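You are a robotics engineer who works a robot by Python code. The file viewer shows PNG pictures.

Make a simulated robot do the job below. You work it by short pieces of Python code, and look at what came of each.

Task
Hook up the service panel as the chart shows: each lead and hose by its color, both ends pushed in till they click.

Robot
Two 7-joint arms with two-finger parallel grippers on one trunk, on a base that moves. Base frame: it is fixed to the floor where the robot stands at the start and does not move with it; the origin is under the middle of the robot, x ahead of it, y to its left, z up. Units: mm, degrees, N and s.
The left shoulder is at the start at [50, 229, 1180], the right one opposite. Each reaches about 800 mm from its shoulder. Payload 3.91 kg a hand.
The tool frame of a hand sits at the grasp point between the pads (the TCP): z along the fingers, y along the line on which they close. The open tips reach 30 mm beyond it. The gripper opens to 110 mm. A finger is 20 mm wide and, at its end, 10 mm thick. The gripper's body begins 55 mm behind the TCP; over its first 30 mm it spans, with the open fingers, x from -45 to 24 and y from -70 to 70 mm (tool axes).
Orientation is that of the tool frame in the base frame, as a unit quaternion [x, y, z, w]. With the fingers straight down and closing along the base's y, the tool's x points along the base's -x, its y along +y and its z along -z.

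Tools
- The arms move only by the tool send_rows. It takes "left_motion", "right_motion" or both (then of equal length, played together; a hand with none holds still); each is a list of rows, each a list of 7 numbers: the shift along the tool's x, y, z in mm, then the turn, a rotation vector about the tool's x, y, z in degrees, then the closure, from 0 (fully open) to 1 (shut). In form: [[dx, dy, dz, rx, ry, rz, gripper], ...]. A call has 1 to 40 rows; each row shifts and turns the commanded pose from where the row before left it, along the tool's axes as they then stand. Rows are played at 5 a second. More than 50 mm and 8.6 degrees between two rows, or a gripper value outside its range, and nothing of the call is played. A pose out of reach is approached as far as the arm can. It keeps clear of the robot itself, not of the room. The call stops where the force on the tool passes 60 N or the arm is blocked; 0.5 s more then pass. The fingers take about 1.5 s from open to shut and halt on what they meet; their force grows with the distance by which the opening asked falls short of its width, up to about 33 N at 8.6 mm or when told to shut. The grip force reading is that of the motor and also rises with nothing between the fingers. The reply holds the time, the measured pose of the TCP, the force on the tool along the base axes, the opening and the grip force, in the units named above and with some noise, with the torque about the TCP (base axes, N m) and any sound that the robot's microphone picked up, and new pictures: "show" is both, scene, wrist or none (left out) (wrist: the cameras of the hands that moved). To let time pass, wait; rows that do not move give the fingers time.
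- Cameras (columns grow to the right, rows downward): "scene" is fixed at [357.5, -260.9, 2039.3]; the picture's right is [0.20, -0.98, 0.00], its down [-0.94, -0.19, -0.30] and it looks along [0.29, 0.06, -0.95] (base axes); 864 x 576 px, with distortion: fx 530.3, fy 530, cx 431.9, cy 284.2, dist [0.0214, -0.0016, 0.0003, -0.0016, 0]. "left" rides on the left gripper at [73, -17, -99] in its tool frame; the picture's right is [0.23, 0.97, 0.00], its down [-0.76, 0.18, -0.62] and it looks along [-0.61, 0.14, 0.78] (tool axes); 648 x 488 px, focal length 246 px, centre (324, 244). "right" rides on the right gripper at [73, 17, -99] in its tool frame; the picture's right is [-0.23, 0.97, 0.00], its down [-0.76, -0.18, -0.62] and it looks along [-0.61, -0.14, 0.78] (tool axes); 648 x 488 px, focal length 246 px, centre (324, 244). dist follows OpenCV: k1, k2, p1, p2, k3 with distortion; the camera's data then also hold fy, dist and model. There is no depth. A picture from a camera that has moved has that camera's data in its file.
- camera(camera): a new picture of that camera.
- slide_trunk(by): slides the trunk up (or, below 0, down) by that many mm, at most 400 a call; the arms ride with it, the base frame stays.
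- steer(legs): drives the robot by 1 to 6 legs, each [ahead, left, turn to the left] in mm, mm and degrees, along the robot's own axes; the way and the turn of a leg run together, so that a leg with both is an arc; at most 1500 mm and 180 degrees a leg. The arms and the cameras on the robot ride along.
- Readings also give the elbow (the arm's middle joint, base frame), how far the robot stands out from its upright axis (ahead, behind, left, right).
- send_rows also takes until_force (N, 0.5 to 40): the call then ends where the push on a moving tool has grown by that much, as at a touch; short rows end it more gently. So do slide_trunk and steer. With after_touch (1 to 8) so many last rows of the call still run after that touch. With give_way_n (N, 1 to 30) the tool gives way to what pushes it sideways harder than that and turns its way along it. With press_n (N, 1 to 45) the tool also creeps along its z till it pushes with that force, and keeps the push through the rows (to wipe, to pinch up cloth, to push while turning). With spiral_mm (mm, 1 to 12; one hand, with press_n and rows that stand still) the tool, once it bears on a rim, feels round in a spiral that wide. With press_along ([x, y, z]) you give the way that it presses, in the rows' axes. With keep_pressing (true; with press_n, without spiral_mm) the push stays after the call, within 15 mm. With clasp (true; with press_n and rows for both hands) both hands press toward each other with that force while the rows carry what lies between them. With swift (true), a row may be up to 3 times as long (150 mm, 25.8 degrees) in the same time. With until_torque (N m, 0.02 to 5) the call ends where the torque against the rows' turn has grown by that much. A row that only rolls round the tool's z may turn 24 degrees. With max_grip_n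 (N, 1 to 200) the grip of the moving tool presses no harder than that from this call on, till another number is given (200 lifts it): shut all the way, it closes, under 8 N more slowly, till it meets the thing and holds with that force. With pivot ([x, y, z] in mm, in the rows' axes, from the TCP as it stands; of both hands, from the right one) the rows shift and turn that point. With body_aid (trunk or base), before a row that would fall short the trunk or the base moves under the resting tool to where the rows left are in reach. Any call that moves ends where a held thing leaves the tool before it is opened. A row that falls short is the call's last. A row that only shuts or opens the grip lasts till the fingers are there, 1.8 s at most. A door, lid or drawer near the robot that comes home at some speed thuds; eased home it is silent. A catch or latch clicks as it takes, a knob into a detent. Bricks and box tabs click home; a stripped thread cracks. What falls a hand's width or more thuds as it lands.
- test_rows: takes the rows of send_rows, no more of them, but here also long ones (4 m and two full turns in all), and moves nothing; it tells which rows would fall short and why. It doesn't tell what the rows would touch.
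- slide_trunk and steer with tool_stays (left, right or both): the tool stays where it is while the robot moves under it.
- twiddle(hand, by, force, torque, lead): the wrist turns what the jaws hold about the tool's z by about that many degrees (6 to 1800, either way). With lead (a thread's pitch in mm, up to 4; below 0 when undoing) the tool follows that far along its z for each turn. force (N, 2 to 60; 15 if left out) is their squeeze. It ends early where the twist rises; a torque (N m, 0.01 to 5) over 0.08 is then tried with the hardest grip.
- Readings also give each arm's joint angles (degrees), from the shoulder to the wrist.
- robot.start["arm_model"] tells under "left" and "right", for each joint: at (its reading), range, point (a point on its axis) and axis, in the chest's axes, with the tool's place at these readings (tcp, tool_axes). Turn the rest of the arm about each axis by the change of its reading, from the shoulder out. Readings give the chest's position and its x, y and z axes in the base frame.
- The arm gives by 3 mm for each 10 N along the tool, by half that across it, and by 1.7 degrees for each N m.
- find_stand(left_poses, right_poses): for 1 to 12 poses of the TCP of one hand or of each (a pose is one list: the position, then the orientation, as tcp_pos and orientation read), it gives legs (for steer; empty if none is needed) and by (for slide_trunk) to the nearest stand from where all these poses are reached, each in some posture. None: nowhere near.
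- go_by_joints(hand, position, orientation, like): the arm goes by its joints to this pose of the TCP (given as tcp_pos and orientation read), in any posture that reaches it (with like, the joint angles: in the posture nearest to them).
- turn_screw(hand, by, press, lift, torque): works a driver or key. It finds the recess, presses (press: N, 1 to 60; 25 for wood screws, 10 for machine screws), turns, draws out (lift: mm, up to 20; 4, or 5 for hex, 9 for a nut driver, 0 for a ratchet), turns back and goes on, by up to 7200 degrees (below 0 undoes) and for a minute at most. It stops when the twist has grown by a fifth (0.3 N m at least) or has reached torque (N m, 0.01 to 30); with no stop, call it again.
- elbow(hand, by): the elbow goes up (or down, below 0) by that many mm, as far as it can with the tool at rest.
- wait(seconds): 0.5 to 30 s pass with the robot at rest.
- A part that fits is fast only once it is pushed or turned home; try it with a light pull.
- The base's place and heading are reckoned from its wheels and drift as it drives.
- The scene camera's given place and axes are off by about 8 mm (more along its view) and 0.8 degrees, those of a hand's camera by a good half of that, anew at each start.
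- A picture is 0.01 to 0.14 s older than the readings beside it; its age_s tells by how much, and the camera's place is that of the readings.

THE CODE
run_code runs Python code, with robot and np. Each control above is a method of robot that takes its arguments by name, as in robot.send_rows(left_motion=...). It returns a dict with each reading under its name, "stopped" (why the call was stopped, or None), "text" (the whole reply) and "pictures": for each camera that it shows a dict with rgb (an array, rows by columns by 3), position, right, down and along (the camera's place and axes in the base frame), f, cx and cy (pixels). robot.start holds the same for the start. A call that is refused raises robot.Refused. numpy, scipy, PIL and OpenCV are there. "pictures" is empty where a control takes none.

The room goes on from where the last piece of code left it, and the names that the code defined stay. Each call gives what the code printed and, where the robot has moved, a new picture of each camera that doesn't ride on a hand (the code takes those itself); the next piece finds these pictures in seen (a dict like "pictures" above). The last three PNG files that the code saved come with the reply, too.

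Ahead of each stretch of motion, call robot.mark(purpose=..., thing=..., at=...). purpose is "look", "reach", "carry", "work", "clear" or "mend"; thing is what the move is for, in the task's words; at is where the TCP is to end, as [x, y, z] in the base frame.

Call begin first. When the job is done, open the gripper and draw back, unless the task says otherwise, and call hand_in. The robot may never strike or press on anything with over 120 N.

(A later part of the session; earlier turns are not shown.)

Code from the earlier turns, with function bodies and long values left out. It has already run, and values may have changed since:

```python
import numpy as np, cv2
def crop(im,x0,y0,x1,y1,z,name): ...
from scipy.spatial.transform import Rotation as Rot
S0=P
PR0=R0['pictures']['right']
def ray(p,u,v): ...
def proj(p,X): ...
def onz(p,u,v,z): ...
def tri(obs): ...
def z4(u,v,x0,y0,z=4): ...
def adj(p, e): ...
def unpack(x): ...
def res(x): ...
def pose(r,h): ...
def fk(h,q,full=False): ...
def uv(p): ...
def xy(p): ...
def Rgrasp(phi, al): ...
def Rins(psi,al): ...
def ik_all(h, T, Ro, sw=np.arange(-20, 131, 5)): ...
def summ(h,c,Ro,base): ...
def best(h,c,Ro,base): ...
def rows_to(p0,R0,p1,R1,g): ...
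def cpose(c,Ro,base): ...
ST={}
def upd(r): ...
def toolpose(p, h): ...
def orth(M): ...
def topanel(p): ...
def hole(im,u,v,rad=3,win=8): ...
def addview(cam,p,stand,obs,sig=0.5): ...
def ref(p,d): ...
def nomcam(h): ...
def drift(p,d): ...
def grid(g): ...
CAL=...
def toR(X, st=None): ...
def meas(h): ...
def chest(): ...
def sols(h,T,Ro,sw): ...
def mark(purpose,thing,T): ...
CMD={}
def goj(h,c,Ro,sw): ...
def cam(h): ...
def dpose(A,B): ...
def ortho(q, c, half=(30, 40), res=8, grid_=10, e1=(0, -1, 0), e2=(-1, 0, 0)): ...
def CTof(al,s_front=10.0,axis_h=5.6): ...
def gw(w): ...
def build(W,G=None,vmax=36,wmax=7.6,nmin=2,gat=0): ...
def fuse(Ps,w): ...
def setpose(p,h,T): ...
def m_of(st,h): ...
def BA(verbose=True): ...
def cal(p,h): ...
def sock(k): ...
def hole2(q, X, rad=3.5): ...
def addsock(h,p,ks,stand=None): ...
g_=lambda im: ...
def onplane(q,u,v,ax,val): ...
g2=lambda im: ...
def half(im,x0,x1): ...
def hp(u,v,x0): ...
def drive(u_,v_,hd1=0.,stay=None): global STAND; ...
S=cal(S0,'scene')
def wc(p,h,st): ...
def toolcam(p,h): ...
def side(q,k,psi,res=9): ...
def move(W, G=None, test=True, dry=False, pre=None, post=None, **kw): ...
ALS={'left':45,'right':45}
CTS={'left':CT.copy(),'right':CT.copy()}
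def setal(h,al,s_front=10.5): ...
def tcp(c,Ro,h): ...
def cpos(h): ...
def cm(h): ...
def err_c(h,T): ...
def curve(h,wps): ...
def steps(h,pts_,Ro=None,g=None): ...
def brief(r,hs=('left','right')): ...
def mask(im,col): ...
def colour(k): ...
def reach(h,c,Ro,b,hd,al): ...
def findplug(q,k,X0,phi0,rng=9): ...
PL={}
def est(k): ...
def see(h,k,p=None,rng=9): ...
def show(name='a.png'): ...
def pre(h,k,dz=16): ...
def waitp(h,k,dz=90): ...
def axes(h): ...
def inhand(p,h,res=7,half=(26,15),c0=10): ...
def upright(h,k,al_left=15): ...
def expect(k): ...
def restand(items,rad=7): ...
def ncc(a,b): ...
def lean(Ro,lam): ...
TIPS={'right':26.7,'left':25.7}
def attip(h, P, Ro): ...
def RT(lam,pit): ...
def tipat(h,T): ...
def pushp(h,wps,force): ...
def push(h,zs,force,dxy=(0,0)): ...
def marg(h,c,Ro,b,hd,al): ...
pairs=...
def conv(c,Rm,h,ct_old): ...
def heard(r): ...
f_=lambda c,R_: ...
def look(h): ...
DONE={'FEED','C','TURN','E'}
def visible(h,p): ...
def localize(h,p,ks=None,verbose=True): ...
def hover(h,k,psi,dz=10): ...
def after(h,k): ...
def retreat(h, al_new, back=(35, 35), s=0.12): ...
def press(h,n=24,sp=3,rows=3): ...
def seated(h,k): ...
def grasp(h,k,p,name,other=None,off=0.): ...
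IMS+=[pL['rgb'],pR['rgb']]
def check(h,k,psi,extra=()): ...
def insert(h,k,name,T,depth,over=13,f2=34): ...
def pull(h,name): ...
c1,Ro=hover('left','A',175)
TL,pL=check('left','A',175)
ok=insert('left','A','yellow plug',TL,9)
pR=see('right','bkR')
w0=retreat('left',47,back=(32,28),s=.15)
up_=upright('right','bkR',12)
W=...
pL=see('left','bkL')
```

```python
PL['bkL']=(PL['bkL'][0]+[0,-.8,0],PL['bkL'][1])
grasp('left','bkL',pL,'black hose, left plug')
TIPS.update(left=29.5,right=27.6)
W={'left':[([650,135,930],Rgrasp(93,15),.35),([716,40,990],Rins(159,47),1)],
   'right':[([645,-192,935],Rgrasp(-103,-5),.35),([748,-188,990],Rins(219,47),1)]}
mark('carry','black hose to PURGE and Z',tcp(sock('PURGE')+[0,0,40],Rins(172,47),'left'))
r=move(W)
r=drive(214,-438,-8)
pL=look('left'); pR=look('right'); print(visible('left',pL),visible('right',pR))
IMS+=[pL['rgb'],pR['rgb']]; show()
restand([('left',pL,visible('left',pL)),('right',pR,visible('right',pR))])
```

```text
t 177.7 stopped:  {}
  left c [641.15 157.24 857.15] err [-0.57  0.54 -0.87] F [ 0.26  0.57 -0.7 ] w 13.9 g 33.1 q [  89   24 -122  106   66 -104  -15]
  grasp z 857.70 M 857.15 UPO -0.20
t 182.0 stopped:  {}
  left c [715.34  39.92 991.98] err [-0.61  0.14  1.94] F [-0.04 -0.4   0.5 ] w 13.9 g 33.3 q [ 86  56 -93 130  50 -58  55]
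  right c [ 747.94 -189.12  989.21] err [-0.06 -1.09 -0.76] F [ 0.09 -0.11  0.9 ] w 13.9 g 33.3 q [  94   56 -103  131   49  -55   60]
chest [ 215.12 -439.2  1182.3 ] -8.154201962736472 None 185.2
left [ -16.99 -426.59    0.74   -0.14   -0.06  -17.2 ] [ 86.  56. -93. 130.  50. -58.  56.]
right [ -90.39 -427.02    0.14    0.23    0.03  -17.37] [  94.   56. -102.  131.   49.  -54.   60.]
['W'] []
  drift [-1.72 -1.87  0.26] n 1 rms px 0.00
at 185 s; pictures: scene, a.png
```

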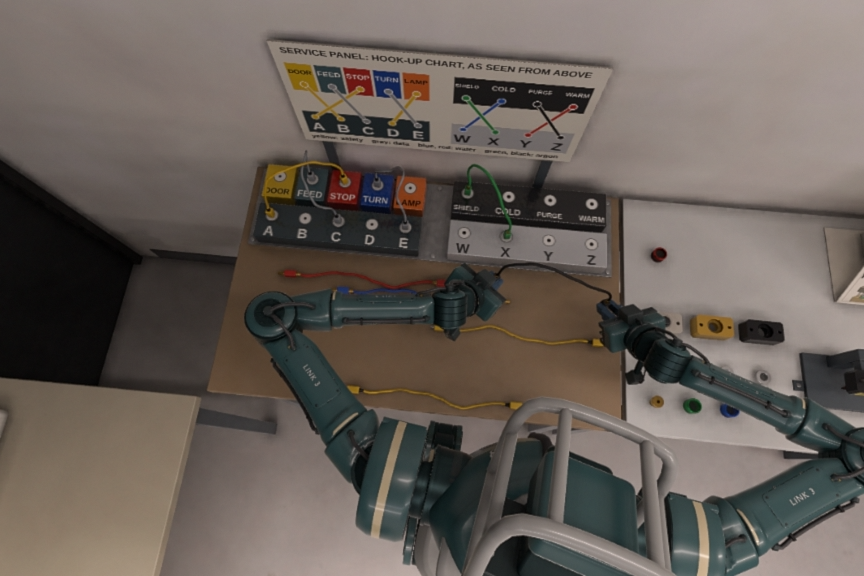

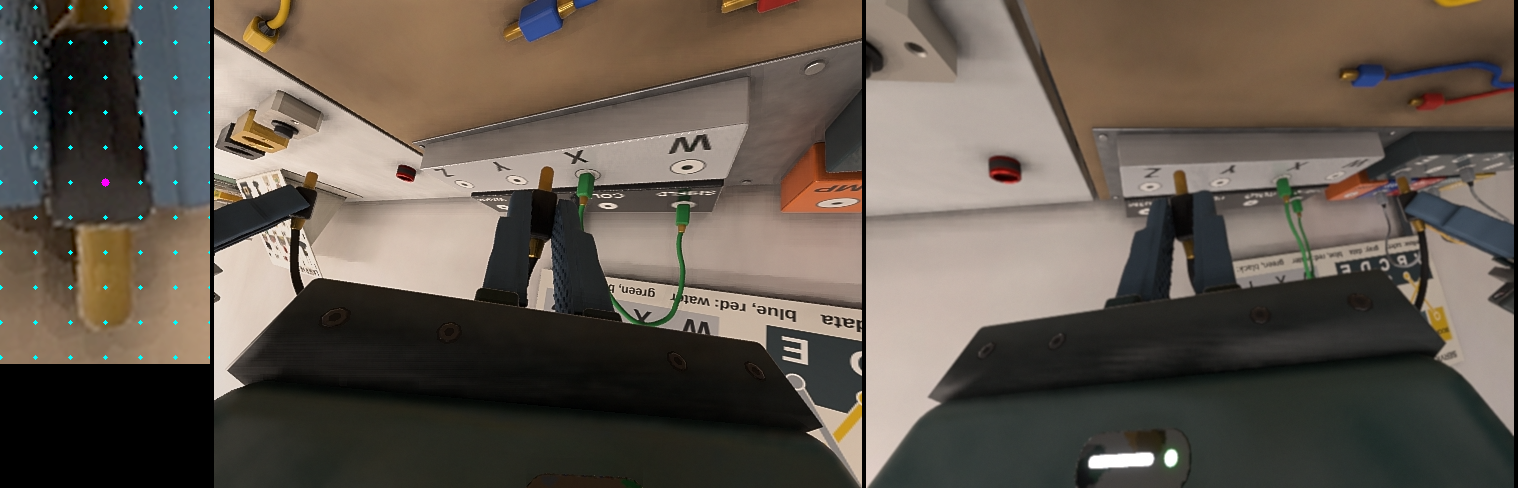

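```python
print('elbow',uv(ST['right_elbow']))
c1,Ro=hover('left','PURGE',173,12)
W={'left':[([785,-495,988],Rins(168,47),.45),(c1+[-14,0,22],Ro,.87),(c1,Ro,1)],'right':[([745,-690,988],Rins(198,47),.45),([832,-690,965],Rins(192,47),1)]}
mark('carry','black hose to PURGE',tcp(c1,Ro,'left'))
r=move(W); print('elbow',uv(ST['right_elbow']))
pL=look('left'); pR=look('right'); restand([('left',pL,['PURGE']+visible('left',pL)),('right',pR,visible('right',pR))])
TL,pL=check('left','PURGE',173); IMS.append(pL['rgb']); show()
```

```text
elbow [ 387.57 -943.48 1192.8 ]
t 188.3 stopped:  {}
  left c [ 940.38 -520.97  935.91] err [-0.78 -0.9   0.17] F [-0.52  0.76  0.  ] w 13.9 g 33.2 q [ 80   2 -90  47  46 -56  60]
  right c [ 830.27 -690.3   964.46] err [-1.7  -0.47 -0.56] F [-0.55 -0.44 -1.6 ] w 13.9 g 33.2 q [  91   42 -103   90   62  -42   44]
elbow [ 448.45 -896.98 1184.  ]
  drift [-0.39 -1.94  0.38] n 8 rms px 0.14
  loc left ['PURGE', 'COLD', 'WARM'] max res px 0.04 c true-cmd [-0.61  0.16 -0.08] sd [0.27 0.32 0.15]
  tip - socket [ 1.07 -0.25 11.83]
at 188 s; pictures: scene, a.png
```

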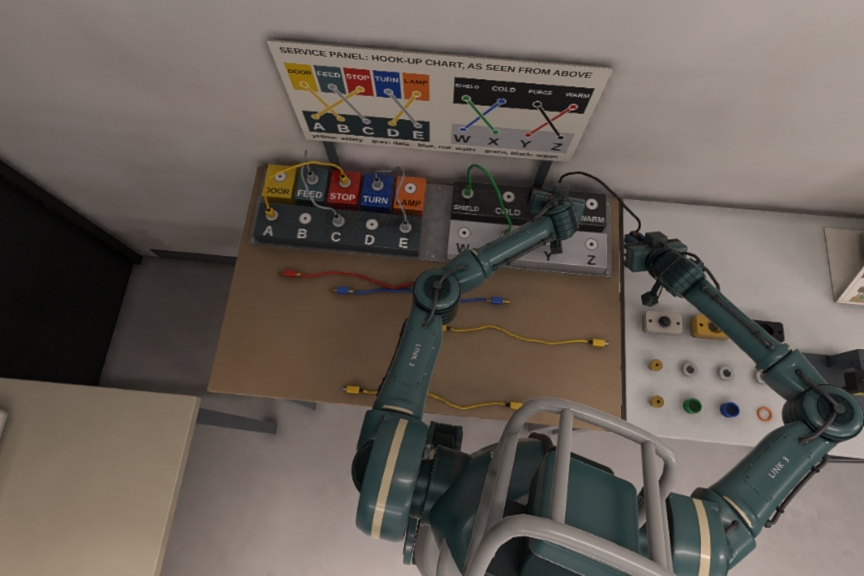

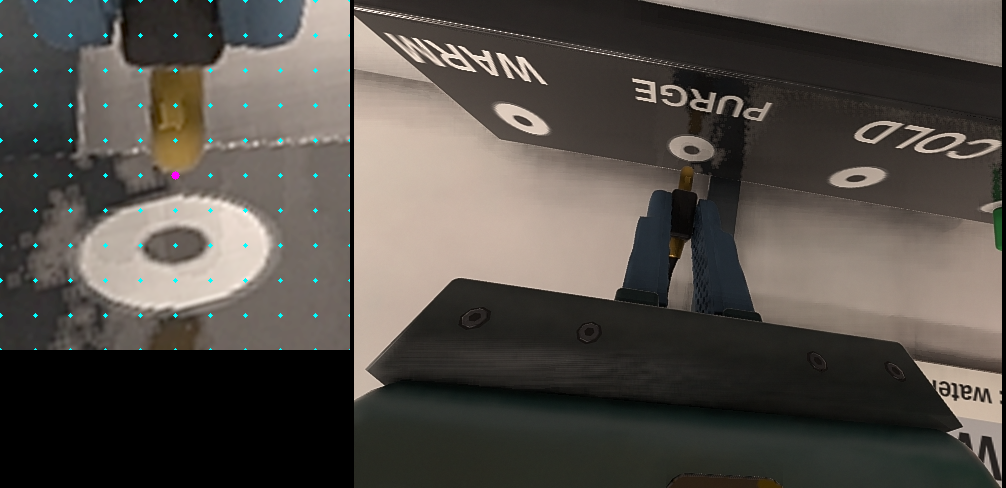

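```python
def setal(h,al,s_front=9.8): ALS[h]=al; CTS[h]=CTof(al,s_front,6.5)
ok=insert('left','PURGE','black plug',TL,16); print(ok)
seated('left','PURGE')
if ok:
    est('y2L'); est('y2R'); w0=retreat('left',47,back=(33,33),s=.12)
    Ro=Rins(188,49); c1=attip('right',sock('Z')+[0,0,10],Ro)
    W={'left':[w0,([775,-490,995],Rins(160,52),.35),([650,-345,965],Rgrasp(104,8),.7),(pre('left','y2L',48)[0]+[3,-3,0],Rgrasp(91,40),.9),(*pre('left','y2L'),1)],
       'right':[(cpos('right')+[0,1,0],CMD['right'][1],.3),(c1+[-2,-8,14],Ro,.8),(c1,Ro,1)]}
    mark('clear','black plug in PURGE',tcp(*W['left'][-1][:2],'left'))
    r=move(W,pre={'left':gw(30)})
    TR,pR=check('right','Z',188)
show()
```

```text
push left t 189.9 cmd [ 939.95 -520.52  918.85] meas [ 938.97 -520.71  921.07] F [-3.37  0.47  3.1 ] Tq [0.07 0.13 0.03] heard None 
  entry: lag 1.7 force 3.1
  push left t 191.9 cmd [ 939.95 -520.52  894.85] meas [ 938.9  -520.18  910.  ] F [-7.82  4.87 22.4 ] Tq [0.09 0.   0.08] heard snap 
  depth 13.9
  push left t 193.4 cmd [ 939.95 -520.52  912.6 ] meas [ 938.76 -519.86  910.24] F [-2.2   0.14 -8.8 ] Tq [ 0.02  0.31 -0.01] heard None 
  pull: moved 0.2, force -8.8 -> holds
True
  loc left ['COLD', 'WARM'] max res px 0.02 c true-cmd [-0.9   0.14 -3.86] sd [0.44 0.33 0.11]
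  seated: tip-socket [ -0.53   0.01 -15.03] -> up error 0.39, y error -0.03 UPO -0.2
t 200.9 stopped:  {}
  left c [ 610.33 -287.03  875.15] err [-0.   -1.16  1.13] F [ 0.02  0.2  -0.6 ] w 29.7 g 0.1 q [  94   16 -124  102   89 -104    3]
  right c [ 835.09 -620.51  932.73] err [ 0.51 -0.4   0.75] F [-0.11 -0.99 -0.4 ] w 13.9 g 32.5 q [  88   30 -102   88   53  -50   59]
  loc right ['Z', 'COLD', 'Y'] max res px 0.07 c true-cmd [ 0.04 -0.13 -0.24] sd [0.19 0.28 0.26]
  tip - socket [ 0.36 -0.34 10.35]
at 201 s; pictures: scene, a.png
```

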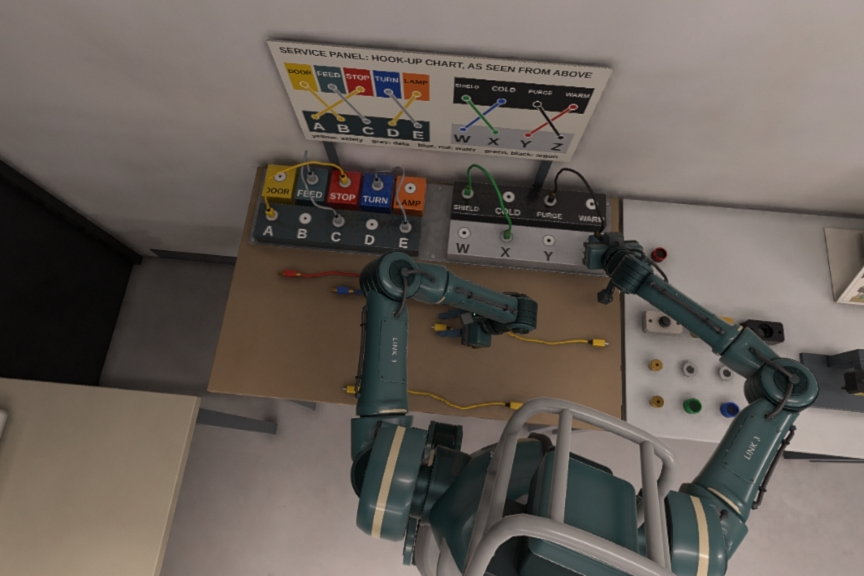

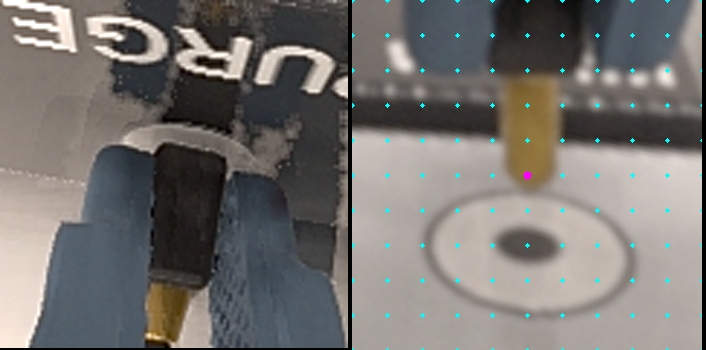

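```python
TIPS['right']=28.6
ok=insert('right','Z','black plug',TR,15.5); print(ok)
seated('right','Z'); pL=see('left','y2L'); show()
```

```text
push right t 202.5 cmd [ 834.58 -619.81  918.19] meas [ 834.86 -619.49  919.07] F [-1.6  -0.83  0.8 ] Tq [-0.    0.09  0.  ] heard None 
  entry: lag 0.6 force 0.8
  push right t 204.6 cmd [ 834.58 -619.81  894.69] meas [ 833.55 -620.13  906.78] F [-7.75 -3.78 20.1 ] Tq [-0.01 -0.14 -0.08] heard snap 
  depth 16.4
  push right t 205.9 cmd [ 834.58 -619.81  909.38] meas [ 833.9  -619.12  907.6 ] F [-3.62 -0.91 -3.  ] Tq [ 0.08  0.05 -0.04] heard None 
  pull: moved 0.8, force -3.0 -> holds
True
  loc right ['Y'] max res px 0.01 c true-cmd [-0.62 -0.16 -2.1 ] sd [0.66 0.46 0.91]
  seated: tip-socket [ -0.7    0.02 -15.67] -> up error 0.10, y error 0.14 UPO -0.83
  see y2L [ 609.76 -282.62  858.  ] shift [-0.66  3.28] phi 91.1 score 212
at 206 s; pictures: scene, a.png
```

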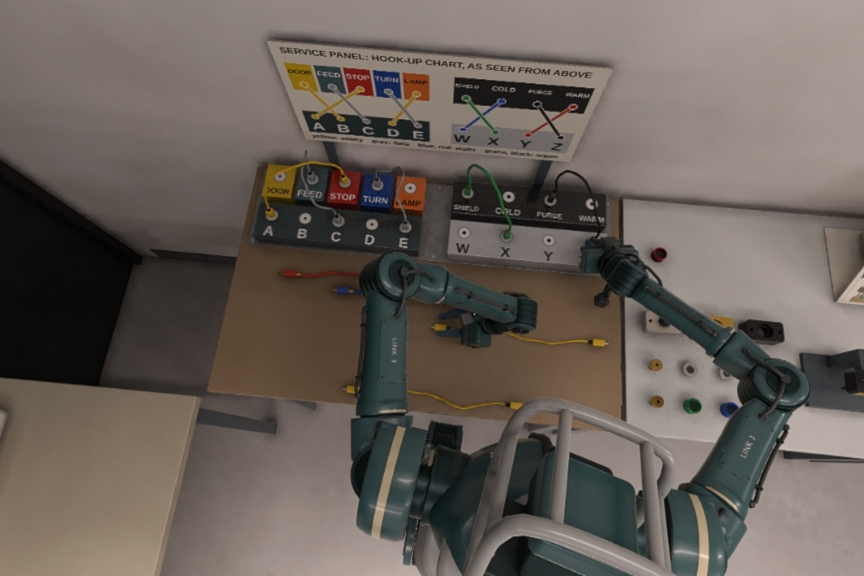

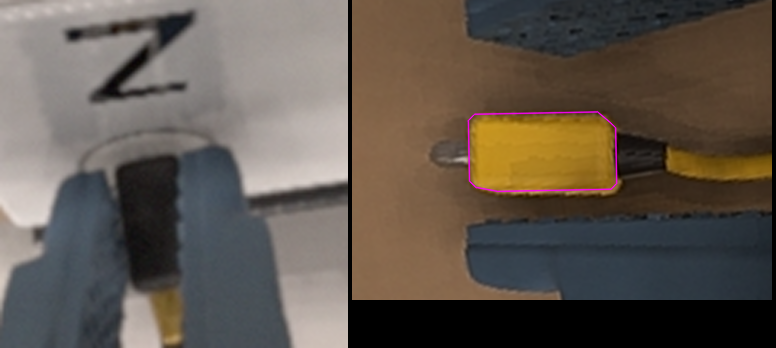

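```python
grasp('left','y2L',pL,'second yellow lead, left plug',other=gw(30))
CMD['right']=meas('right'); w0=retreat('right',47,back=(32,28),s=.15)
up_=upright('left','y2L',12)
W={'right':[w0,([690,-635,975],Rins(232,78),.5),(pre('right','y2R',50)[0]+[6,2,0],Rgrasp(-92,37),.88),(*pre('right','y2R'),1)],
   'left':[(cpos('left')*.5+.5*up_[0]+[0,0,2],Rgrasp(91,29),.22),(*up_,.45),(*up_,1)]}
mark('reach','second yellow lead, right plug',tcp(PL['y2R'][0],Rgrasp(-90,47),'right'))
r=move(W)
pR=see('right','y2R'); show()
```

```text
t 207.8 stopped:  {}
  left c [ 609.3  -281.97  857.89] err [-0.46  0.57 -0.17] F [-0.43  0.65  1.1 ] w 13.7 g 33.1 q [  92   16 -125  100   88 -103    4]
  grasp z 857.33 M 857.89 UPO 0.17
t 212.9 stopped:  {}
  right c [ 609.8  -649.04  875.47] err [ 1.45 -0.74  1.43] F [ 0.1  -0.01 -0.3 ] w 29.5 g 0.2 q [  95    5 -125   94   84 -102  -10]
  left c [ 610.07 -298.33  883.69] err [ 0.11 -1.62 -1.21] F [ 0.   0.  -0.1] w 13.7 g 33.2 q [  98   42 -116  119   85  -81   -4]
  see y2R [ 608.13 -647.32  858.  ] shift [-0.14  0.94] phi -91.5 score 201
at 213 s; pictures: scene, a.png
```

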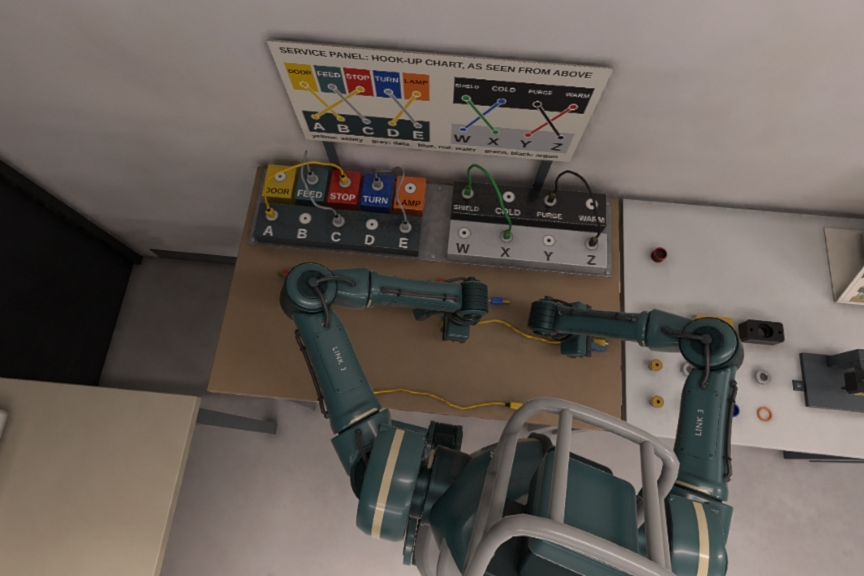

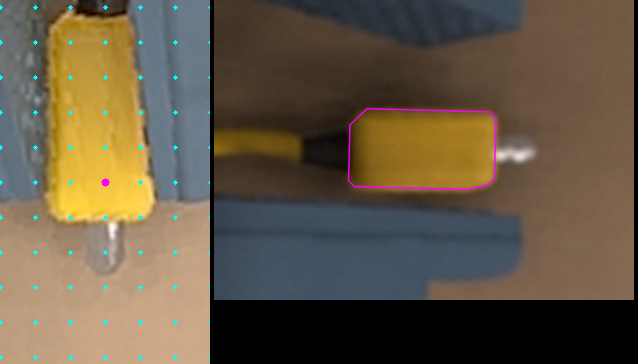

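```python
grasp('right','y2R',pR,'second yellow lead, right plug')
TIPS.update(left=22.5,right=22.5)
W={'left':[([630,-312,935],Rgrasp(98,-5),.35),([696,-391,1005],Rins(135,47),1)],
   'right':[([615,-636,930],Rgrasp(-97,15),.35),([664,-612,1005],Rins(198,47),1)]}
mark('carry','second yellow lead to DOOR and B',tcp(sock('DOOR')+[0,0,35],Rins(135,47),'left'))
r=move(W)
r=drive(268,-125,9)
pL=look('left'); pR=look('right'); print(visible('left',pL),visible('right',pR))
IMS+=[pL['rgb'],pR['rgb']]; show()
restand([('left',pL,visible('left',pL)),('right',pR,visible('right',pR))])
S3=cam('scene'); crop(g_(S3['rgb']),240,130,440,260,5,'b.png')
```

```text
t 214.3 stopped:  {}
  right c [ 607.98 -647.5   858.67] err [-0.15 -0.13  0.63] F [-0.11 -0.09  0.1 ] w 14.0 g 32.6 q [  92    4 -125   91   84 -101   -9]
  grasp z 858.28 M 858.67 UPO -0.78
t 218.4 stopped:  {}
  left c [ 696.16 -392.06 1005.9 ] err [ 0.22 -0.91  0.84] F [-0.31 -0.07 -0.5 ] w 13.7 g 33.2 q [  96   58 -100  129   59  -50   46]
  right c [ 664.31 -612.85 1004.47] err [ 0.3  -0.91 -0.56] F [-0.31 -0.07  0.5 ] w 13.9 g 32.9 q [ 94  52 -98 131  50 -61  64]
chest [ 268.18 -132.34 1181.5 ] 9.202352828186877 None 221.8
left [ 12.14 443.     0.14  -0.18   0.09  17.29] [  96.   58. -100.  129.   59.  -50.   46.]
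right [ 86.5  443.58  -1.36   0.06   0.08  17.49] [ 94.  52. -99. 131.  50. -61.  64.]
['B'] ['D', 'W']
  drift [-0.85 -2.94  0.13] n 3 rms px 0.04
at 222 s; pictures: scene, a.png, b.png
```

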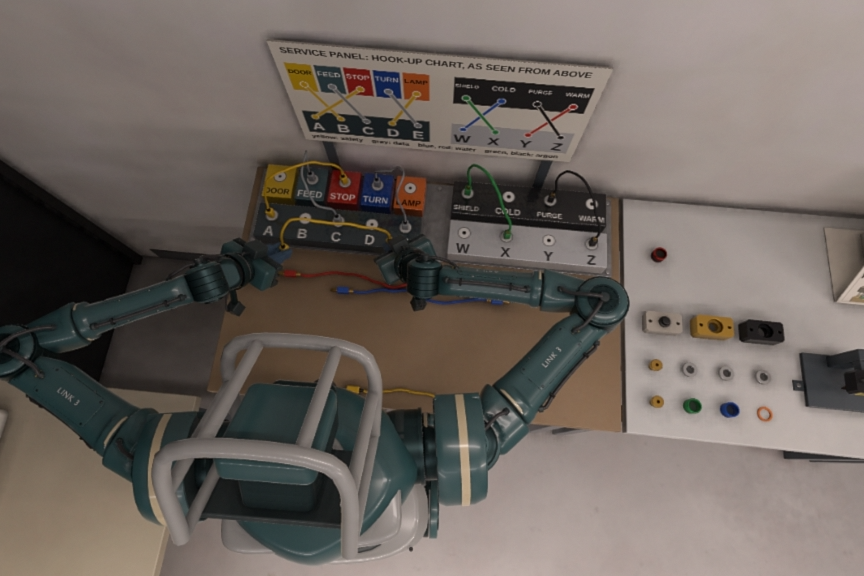

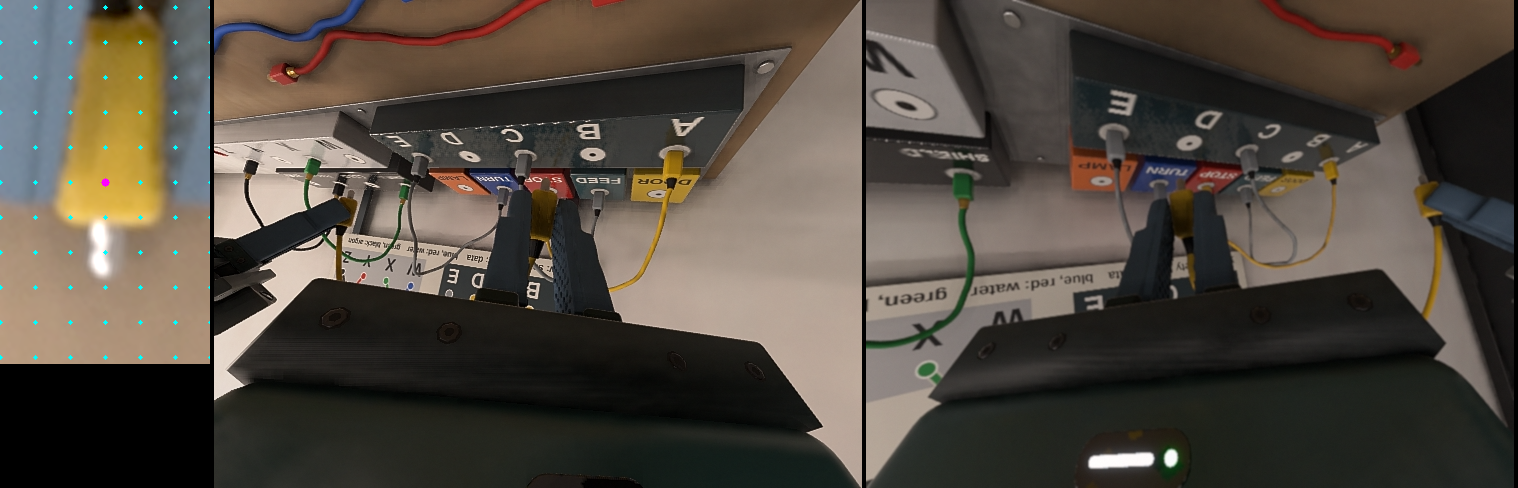

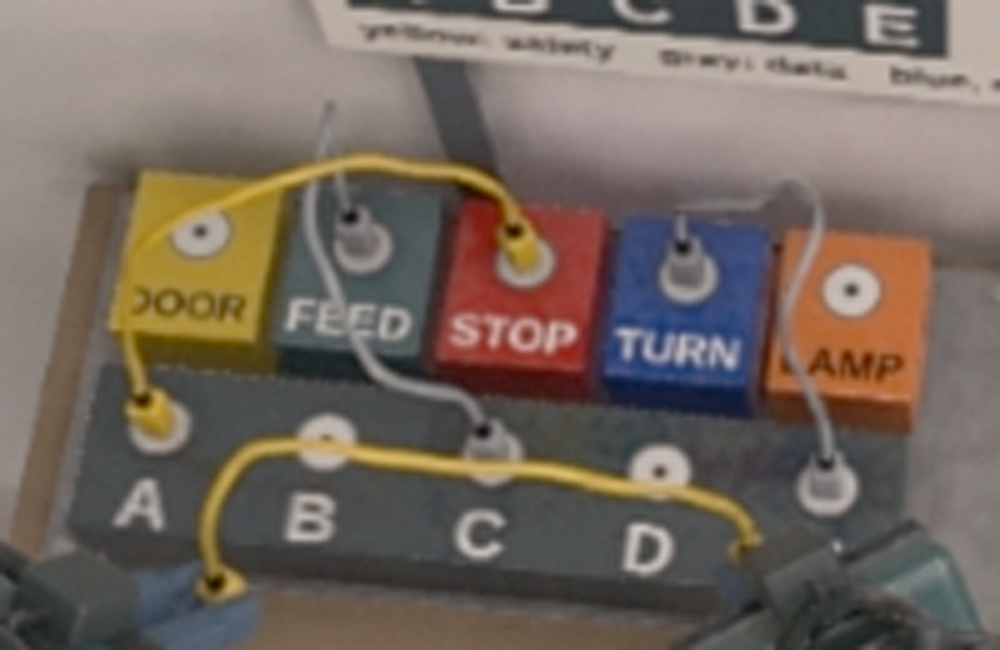

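```python
c1,Ro=hover('left','DOOR',135,11)
W={'left':[([795,180,1020],Rins(142,47),.36),([912,165,1015],Ro,.66),(c1+[-2,2,32],Ro,.89),(c1,Ro,1)],
   'right':[([765,-35,1018],Rins(208,47),.36),([805,42,1018],Rins(203,47),.66),([828,55,985],Rins(203,47),1)]}
mark('carry','second yellow plug to DOOR',tcp(c1,Ro,'left'))
r=move(W,vmax=30)
TL,pL=check('left','DOOR',135); IMS.append(pL['rgb']); show()
```

```text
t 226.3 stopped:  {}
  left c [940.18 142.86 926.91] err [ 0.18  1.94 -1.23] F [1.31 0.06 0.2 ] w 13.7 g 32.9 q [ 80  28 -88  45 118 -49 -51]
  right c [828.98  55.51 984.62] err [ 1.01  0.47 -0.36] F [-0.41 -0.06 -0.3 ] w 13.9 g 32.9 q [ 90   4 -97  83  49 -68  76]
   rejected B 398
  loc left ['DOOR', 'D'] max res px 0.03 c true-cmd [ 2.79 -2.8  -1.47] sd [0.4  0.38 0.71]
  tip - socket [ 2.69 -0.97  9.15]
at 226 s; pictures: scene, a.png
```

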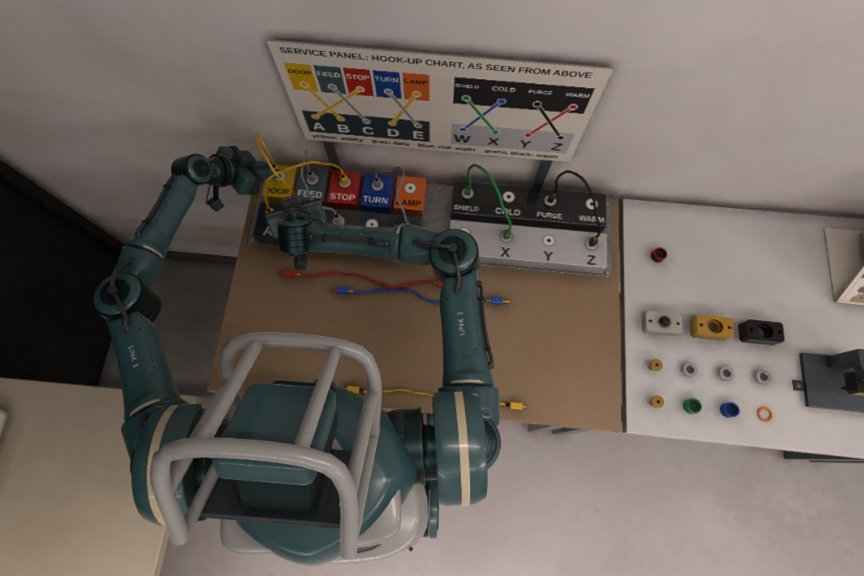

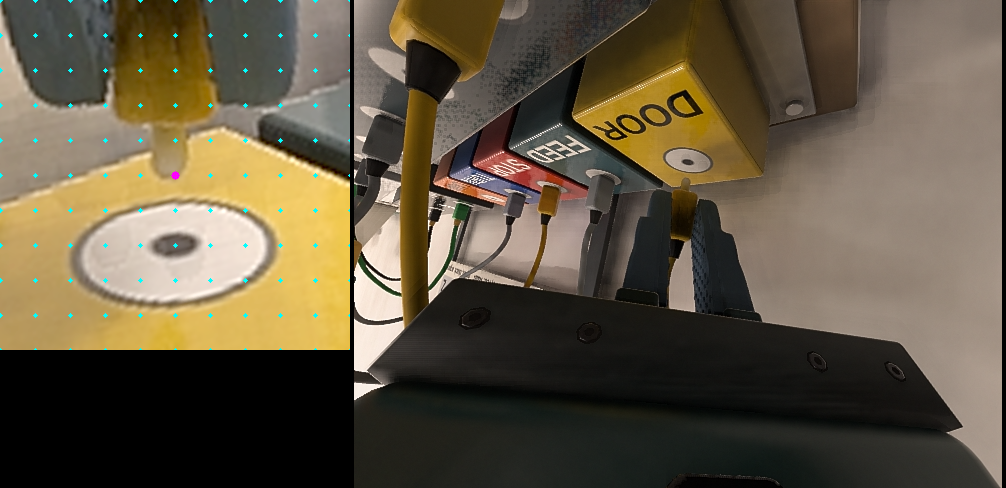

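```python
pR=look('right'); print(visible('right',pR))
restand([('right',pR,['B']),('left',pL,['DOOR'])])
TL,qL=localize('left',pL,['DOOR']); print(tipat('left',TL)-sock('DOOR'))
TR,qR=localize('right',pR,['B'])
# the right camera sees the left pin from the side
e=np.array([np.cos(np.radians(300)),np.sin(np.radians(300)),0])
IMS+=[g_(ortho(qL,sock('DOOR'),half=(20,20),res=9,grid_=5)),g_(ortho(qR,sock('DOOR')+[0,0,10],half=(25,25),res=8,grid_=5,e1=e,e2=(0,0,-1))),pR['rgb']]; show()
print(sock('DOOR')-qR['position'])
```

```text
['DOOR', 'B']
  drift [-1.29 -3.35  0.05] n 2 rms px 0.01
  loc left ['DOOR'] max res px 0.00 c true-cmd [ 0.1  -0.04  0.21] sd [0.34 0.45 0.96]
[ 0.12  1.   10.83]
  loc right ['B'] max res px 0.00 c true-cmd [-0.09  0.05 -0.1 ] sd [0.42 0.63 0.88]
[ 248.21  121.77 -129.86]
at 226 s; pictures: a.png
```

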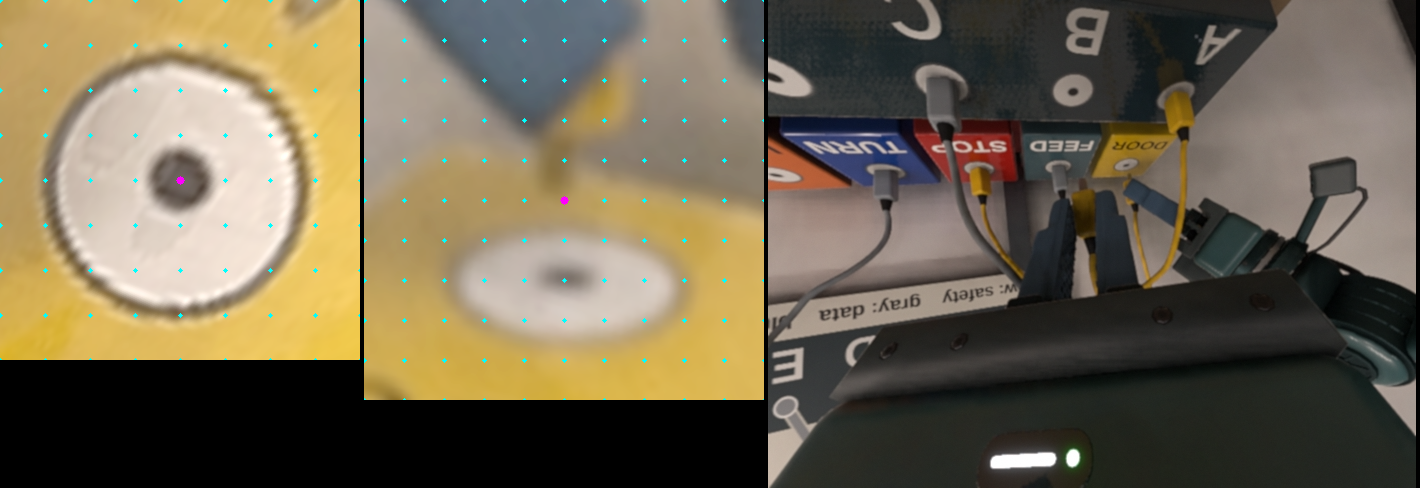

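```python
ok=insert('left','DOOR','yellow plug',TL,9); print(ok)
IMS.append(cv2.resize(g_(cam('left')['rgb'])[140:260,265:385],None,fx=2.9,fy=2.9,interpolation=cv2.INTER_CUBIC))
if ok:
    w0=retreat('left',47,back=(30,38),s=.14)
    c1,Ro=hover('right','B',203)
    W={'left':[w0,([840,240,1000],Rins(132,50),.45),([700,235,990],Rins(110,80),.75),([610,185,975],Rgrasp(97,8),1)],
       'right':[(cpos('right')+[0,0,-1],Ro,.3),(c1+[0,0,12],Ro,.8),(c1,Ro,1)]}
    mark('clear','yellow plug in DOOR',tcp(*W['left'][-1][:2],'left'))
    r=move(W,pre={'left':gw(30)})
    pR=look('right'); print(visible('right',pR)); TR,qR=localize('right',pR,['B']); print(tipat('right',TR)-sock('B')); IMS+=[g_(side(qR,'B',203,res=7)),pR['rgb']]
show()
```

```text
push left t 228.0 cmd [939.72 141.81 911.87] meas [941.19 141.62 915.25] F [ 0.35 -0.44  4.1 ] Tq [-0.06 -0.06 -0.03] heard None 
  entry: lag 2.9 force 4.1
  push left t 229.6 cmd [939.72 141.81 894.87] meas [939.89 141.48 909.5 ] F [-2.69  1.2  19.  ] Tq [-0.15 -0.04 -0.04] heard snap 
  depth 7.4
  push left t 231.1 cmd [939.72 141.81 912.1 ] meas [939.25 140.94 908.44] F [ 2.45 -0.57 -6.9 ] Tq [ 0.03 -0.03  0.02] heard None 
  pull: moved -1.1, force -6.9 -> holds
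True
t 236.4 stopped:  {}
  left c [610.78 185.71 974.54] err [ 0.81  0.63 -0.46] F [-0.49  0.15 -0.4 ] w 29.6 g 0.0 q [ 100   58 -100  121   90  -93  -31]
  right c [834.67  60.21 927.57] err [ 0.3  -1.    0.74] F [ 0.74 -0.58  0.1 ] w 13.9 g 32.6 q [  84    2 -100   78   43  -64   77]
[]
  loc right ['B'] max res px 0.01 c true-cmd [ 0.14 -0.47  0.01] sd [0.36 0.46 0.96]
[ 0.39 -1.54 10.69]
at 236 s; pictures: scene, a.png
```

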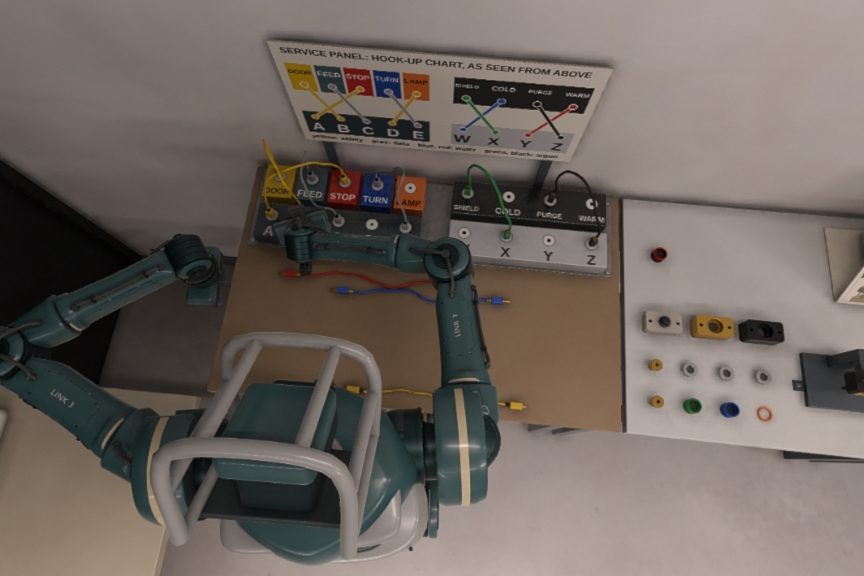

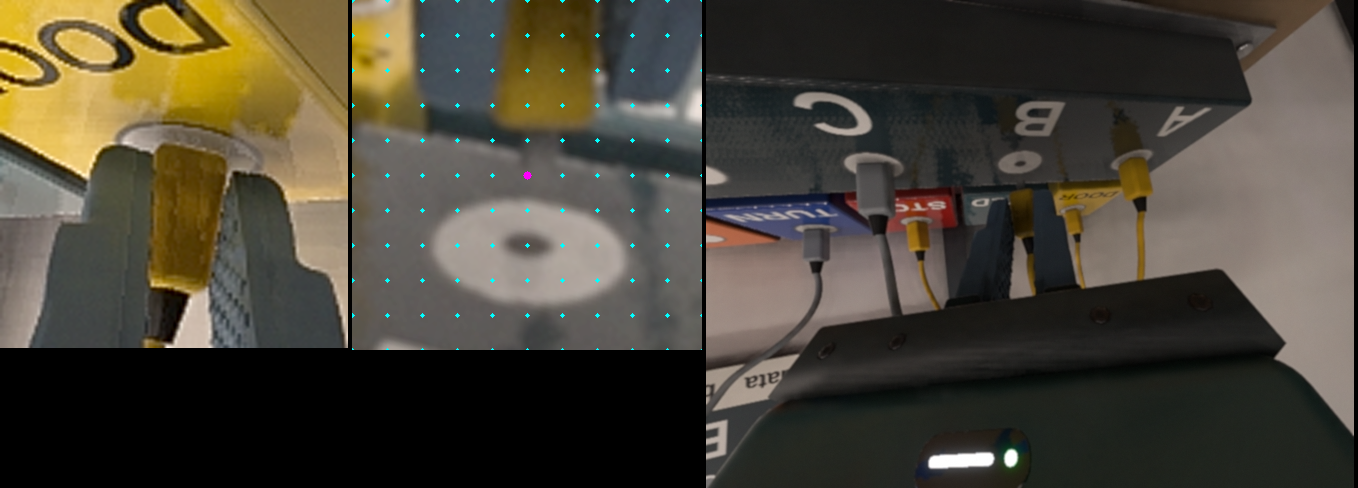

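```python
ok=insert('right','B','yellow plug',TR,9); print(ok)
IMS.append(cv2.resize(g_(cam('right')['rgb'])[140:260,265:385],None,fx=2.9,fy=2.9,interpolation=cv2.INTER_CUBIC)); show()
G=grid(CAL['g'])
for b in((240,-260,0),(225,-250,4),(215,-255,7),(230,-265,6),(205,-260,9),(245,-265,4)):
    f=lambda k,al=47:int(min(marg('left',CAL['P'][k+'L'],Rgrasp(90,al),b[:2],b[2],al),marg('right',CAL['P'][k+'R'],Rgrasp(-90,al),b[:2],b[2],al)))
    g=lambda n:[int(marg(h,G[k]+[0,0,15],Rins(ps,47),b[:2],b[2],47)) for h,(k,ps) in zip(('left','right'),pairs[n])]
    print(b,'y1',f('y1'),'bl',f('bl'),'D-LAMP',g('D-LAMP'),'W-COLD',g('W-COLD'))
```

```text
push right t 238.2 cmd [834.35  61.65 911.89] meas [834.33  60.58 916.1 ] F [ 0.48 -1.16  5.1 ] Tq [ 0.01 -0.08 -0.04] heard None 
  entry: lag 3.6 force 5.1
  on the rim: feeling
  press right t 241.7 sank 6.4 meas [834.16  58.67 909.74] F [-1.13 -1.18  1.9 ] heard snap stopped in row 3 (right hand): it sank and bears again, or is held from two sides; the commanded pose is now the measured one {'the right tool went since the first touch': [-1.3, -0.9, -7.5]}
  push right t 242.8 cmd [834.16  58.67 912.34] meas [834.32  58.79 909.74] F [-2.04 -2.09 -0.8 ] Tq [-0.06  0.09 -0.04] heard None 
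  pull: moved -0.0, force -0.8 -> NOT SURE
False
(240, -260, 0) y1 13 bl 14 D-LAMP [41, 17] W-COLD [32, 40]
(225, -250, 4) y1 12 bl 14 D-LAMP [50, 21] W-COLD [23, 39]
(215, -255, 7) y1 11 bl 14 D-LAMP [50, 22] W-COLD [19, 40]
(230, -265, 6) y1 12 bl 14 D-LAMP [50, 26] W-COLD [23, 45]
(205, -260, 9) y1 12 bl 14 D-LAMP [47, 20] W-COLD [15, 39]
(245, -265, 4) y1 11 bl 14 D-LAMP [44, 29] W-COLD [27, 48]
at 243 s; pictures: scene, a.png
```

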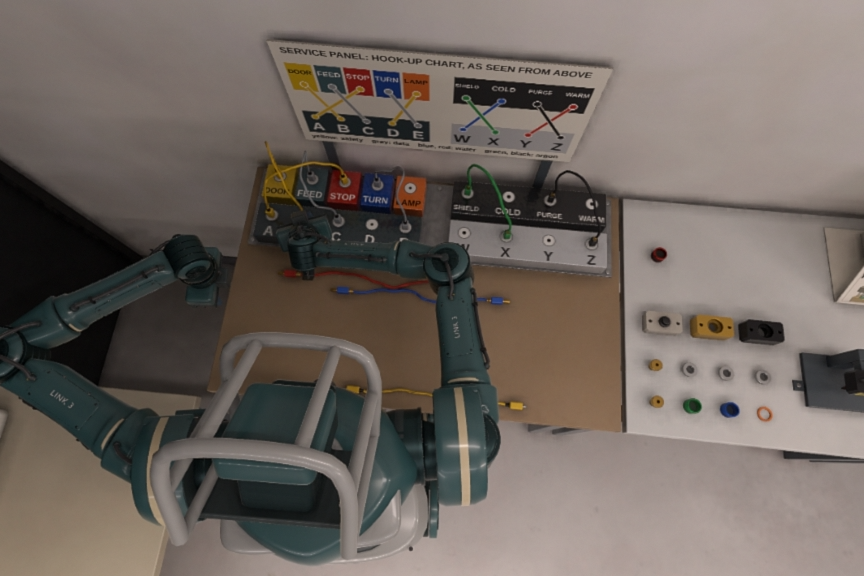

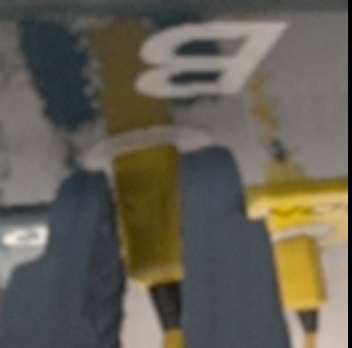

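```python
z0=cm('right')[2]; zc=cpos('right')[2]
r,F=push('right',[zc+1.5,zc+2.5,zc+2.5,zc+2.5],None); print(cm('right')[2]-z0)
assert F[2]<-2.5 and cm('right')[2]-z0<1.6
DONE.add('B')
def pull(h,name):
    z0=cm(h)[2]; zc=cpos(h)[2]; Fz=uv(ST[h+'_ft_force'])[2]; mark('work','light pull on the '+name,CMD[h][0]+[0,0,2])
    z1=z0+2.6 if z0-zc>4 else zc+(Fz+4.5)/1.5
    n=max(3,int(np.ceil((z1-zc)/4))); zs=list(zc+(z1-zc)*np.sin(np.linspace(0,np.pi/2,n+1)[1:]))+[z1,z1]
    r,F=push(h,zs,None); ok=F[2]<-1.8 and cm(h)[2]-z0<1.6
    print('  pull: moved %.1f, force %.1f ->'%(cm(h)[2]-z0,F[2]),'holds' if ok else 'NOT SURE'); return ok
B4=(228,-260,5)
def ride(c,Ro,b):
    # the pose now that will be (c,Ro) after a drive to stand b
    c0,Rc=chest(); Rb=Rot.from_rotvec([0,0,np.radians(b[2])]).as_matrix()
    return Rc@Rb.T@(np.asarray(c,float)-[b[0],b[1],c0[2]])+c0,Rc@Rb.T@Ro
est('y1L'); est('y1R')
w0=retreat('right',47,back=(32,30),s=.12)
tR=ride(PL['y1R'][0]+[45,0,85],Rgrasp(-90,22),B4); print(tR[0])
W={'right':[w0,([715,-90,1000],Rins(228,62),.45),(*tR,1)]}
# try the whole pick from the new stand without moving
def virt(h,poses,b):
    Ps=[CMD[h]]
    for c,Ro in poses:
        c2,R2=ride(c,Ro,b); Ps.append((tcp(c2,R2,h),R2))
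    return [[float(a) for a in rows_to(*Ps[i],*Ps[i+1],.7)[0]] for i in range(len(poses))]
mark('clear','yellow plug in B',tcp(*tR,'right'))
r=move(W,pre={'right':gw(30)})
wR=(PL['y1R'][0]+[45,0,85],Rgrasp(-90,22))
lp=[pre('left','y1L',60),pre('left','y1L',0),upright('left','y1L',15),upright('left','y1L',15)]
rp=[wR,wR,pre('right','y1R',16),pre('right','y1R',0)]
print(robot.test_rows(left_motion=virt('left',lp,B4),right_motion=virt('right',rp,B4))['text'])
```

```text
push right t 243.7 cmd [834.16  58.67 914.84] meas [834.35  58.77 909.82] F [-4.   -0.67 -7.1 ] Tq [-0.09  0.27  0.01] heard None 
0.08249616836314999
[ 551.97 -317.32  942.92]
t 249.0 stopped:  {}
  right c [ 552.54 -314.73  940.92] err [ 0.65  2.63 -2.01] F [-0.43 -0.26 -0.3 ] w 29.8 g 0.0 q [  98   46 -109  144   87  -99   12]
every row is in reach
at 249 s; pictures: scene
```

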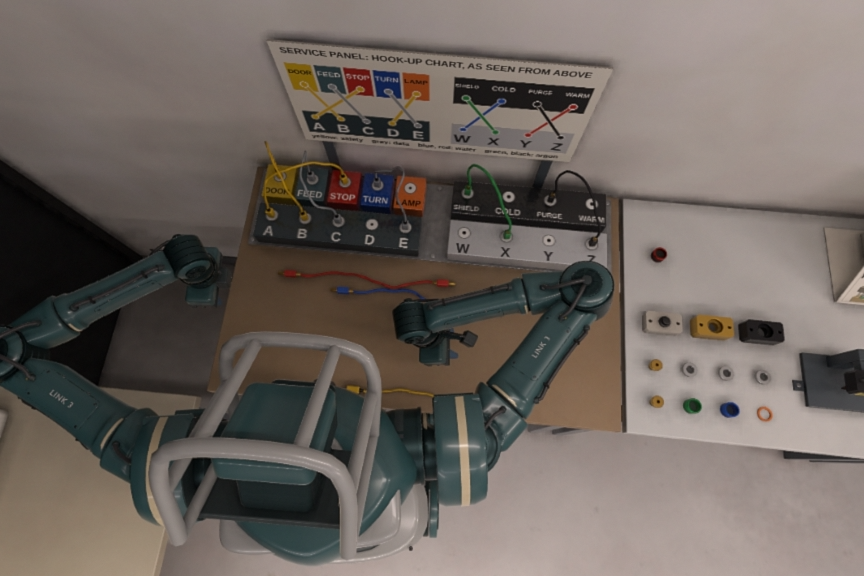

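```python
mark('reach','third yellow lead, left plug',tcp(PL['y1L'][0],Rgrasp(90,47),'left'))
r=drive(*B4)
pL=look('left'); pR=look('right'); print(visible('left',pL),visible('right',pR))
est('y1L'); est('y1R'); x0=PL['y1R'][0].copy(); see('right','y1R',pR); sh=PL['y1R'][0]-x0
PL['y1L']=(PL['y1L'][0]+sh,90.)
W={'left':[(pre('left','y1L',60)[0]+[12,12,0],Rgrasp(90,36),.75),(*pre('left','y1L'),1)]}
r=move(W)
pL=see('left','y1L'); show()
```

```text
chest [ 229.07 -257.14 1184.9 ] 4.904303631239424 None 250.8
left [ -17.42 -152.4    -0.66    0.06   -0.04   -4.42] [ 100.   59. -101.  121.   90.  -93.  -31.]
right [ -52.89 -144.85   -1.81   -0.04    0.17   -4.33] [  98.   46. -109.  144.   87.  -99.   12.]
[] []
  see y1R [ 450.85 -466.59  858.  ] shift [-1.98  0.47] phi -89.3 score 191
t 253.4 stopped:  {}
  left c [ 448.81 -103.8   874.26] err [-0.9   0.68  0.23] F [-1.44 -0.25 -0.2 ] w 29.6 g 0.3 q [  92   -4 -125  119   96 -100   28]
  see y1L [ 450.18 -103.42  858.  ] shift [0.41 1.09] phi 91.3 score 206
at 253 s; pictures: scene, a.png
```

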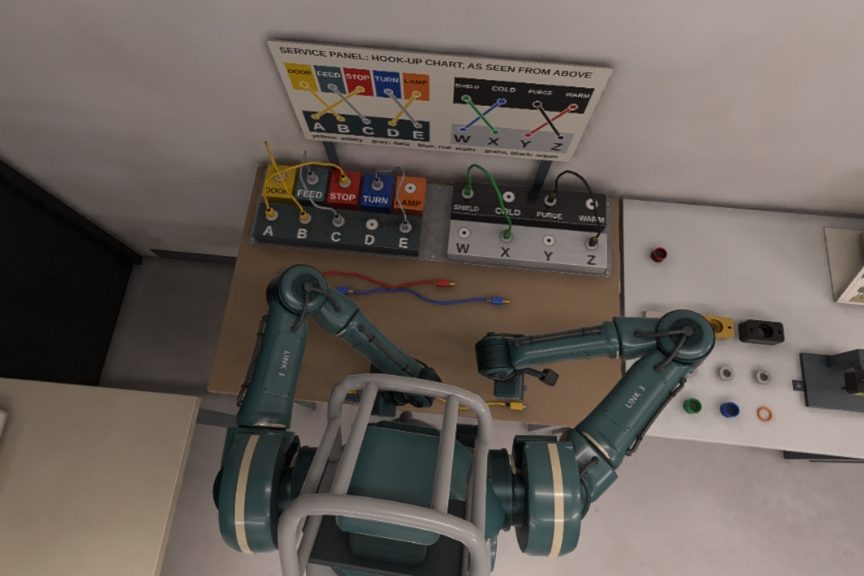

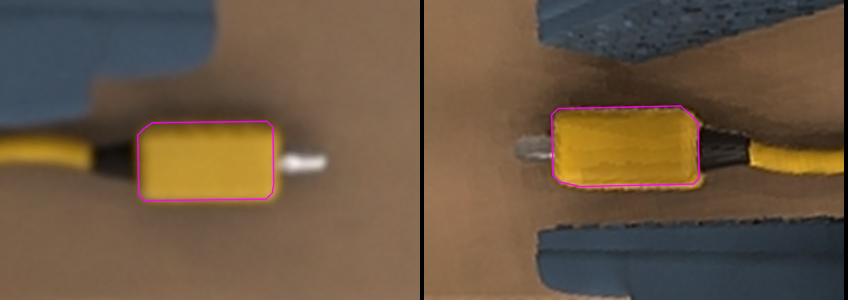

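```python
grasp('left','y1L',pL,'third yellow lead, left plug')
up_=upright('left','y1L',15); up_=(up_[0]+[8,0,0],up_[1])
W={'left':[(cpos('left')*.35+.65*up_[0]+[0,0,2],Rgrasp(91,26),.5),(*up_,1)],'right':[(cpos('right')*.5+.5*pre('right','y1R')[0]+[0,0,12],Rgrasp(-90,31),.5),(*pre('right','y1R'),1)]}
mark('reach','third yellow lead, right plug',tcp(PL['y1R'][0],Rgrasp(-90,47),'right'))
r=move(W)
pR=see('right','y1R'); show()
```

```text
t 254.9 stopped:  {}
  left c [ 450.54 -103.42  858.47] err [ 0.42 -0.05  0.43] F [-0.45  0.45  1.8 ] w 13.8 g 34.0 q [  90   -4 -126  117   95 -100   28]
  grasp z 858.46 M 858.47 UPO -0.96
t 256.9 stopped:  {}
  left c [ 458.2  -115.97  883.62] err [-0.26  1.41 -0.17] F [ 0.08 -0.21 -0.1 ] w 13.8 g 33.0 q [  98   20 -119  136   82  -81   22]
  right c [ 450.78 -466.44  874.44] err [-0.1   0.15  0.43] F [ 0.11 -0.82  0.2 ] w 29.8 g 0.0 q [  88   16 -128  133   88 -103   36]
  see y1R [ 450.99 -468.4   858.  ] shift [ 0.14 -1.81] phi -89.9 score 198
at 257 s; pictures: scene, a.png
```

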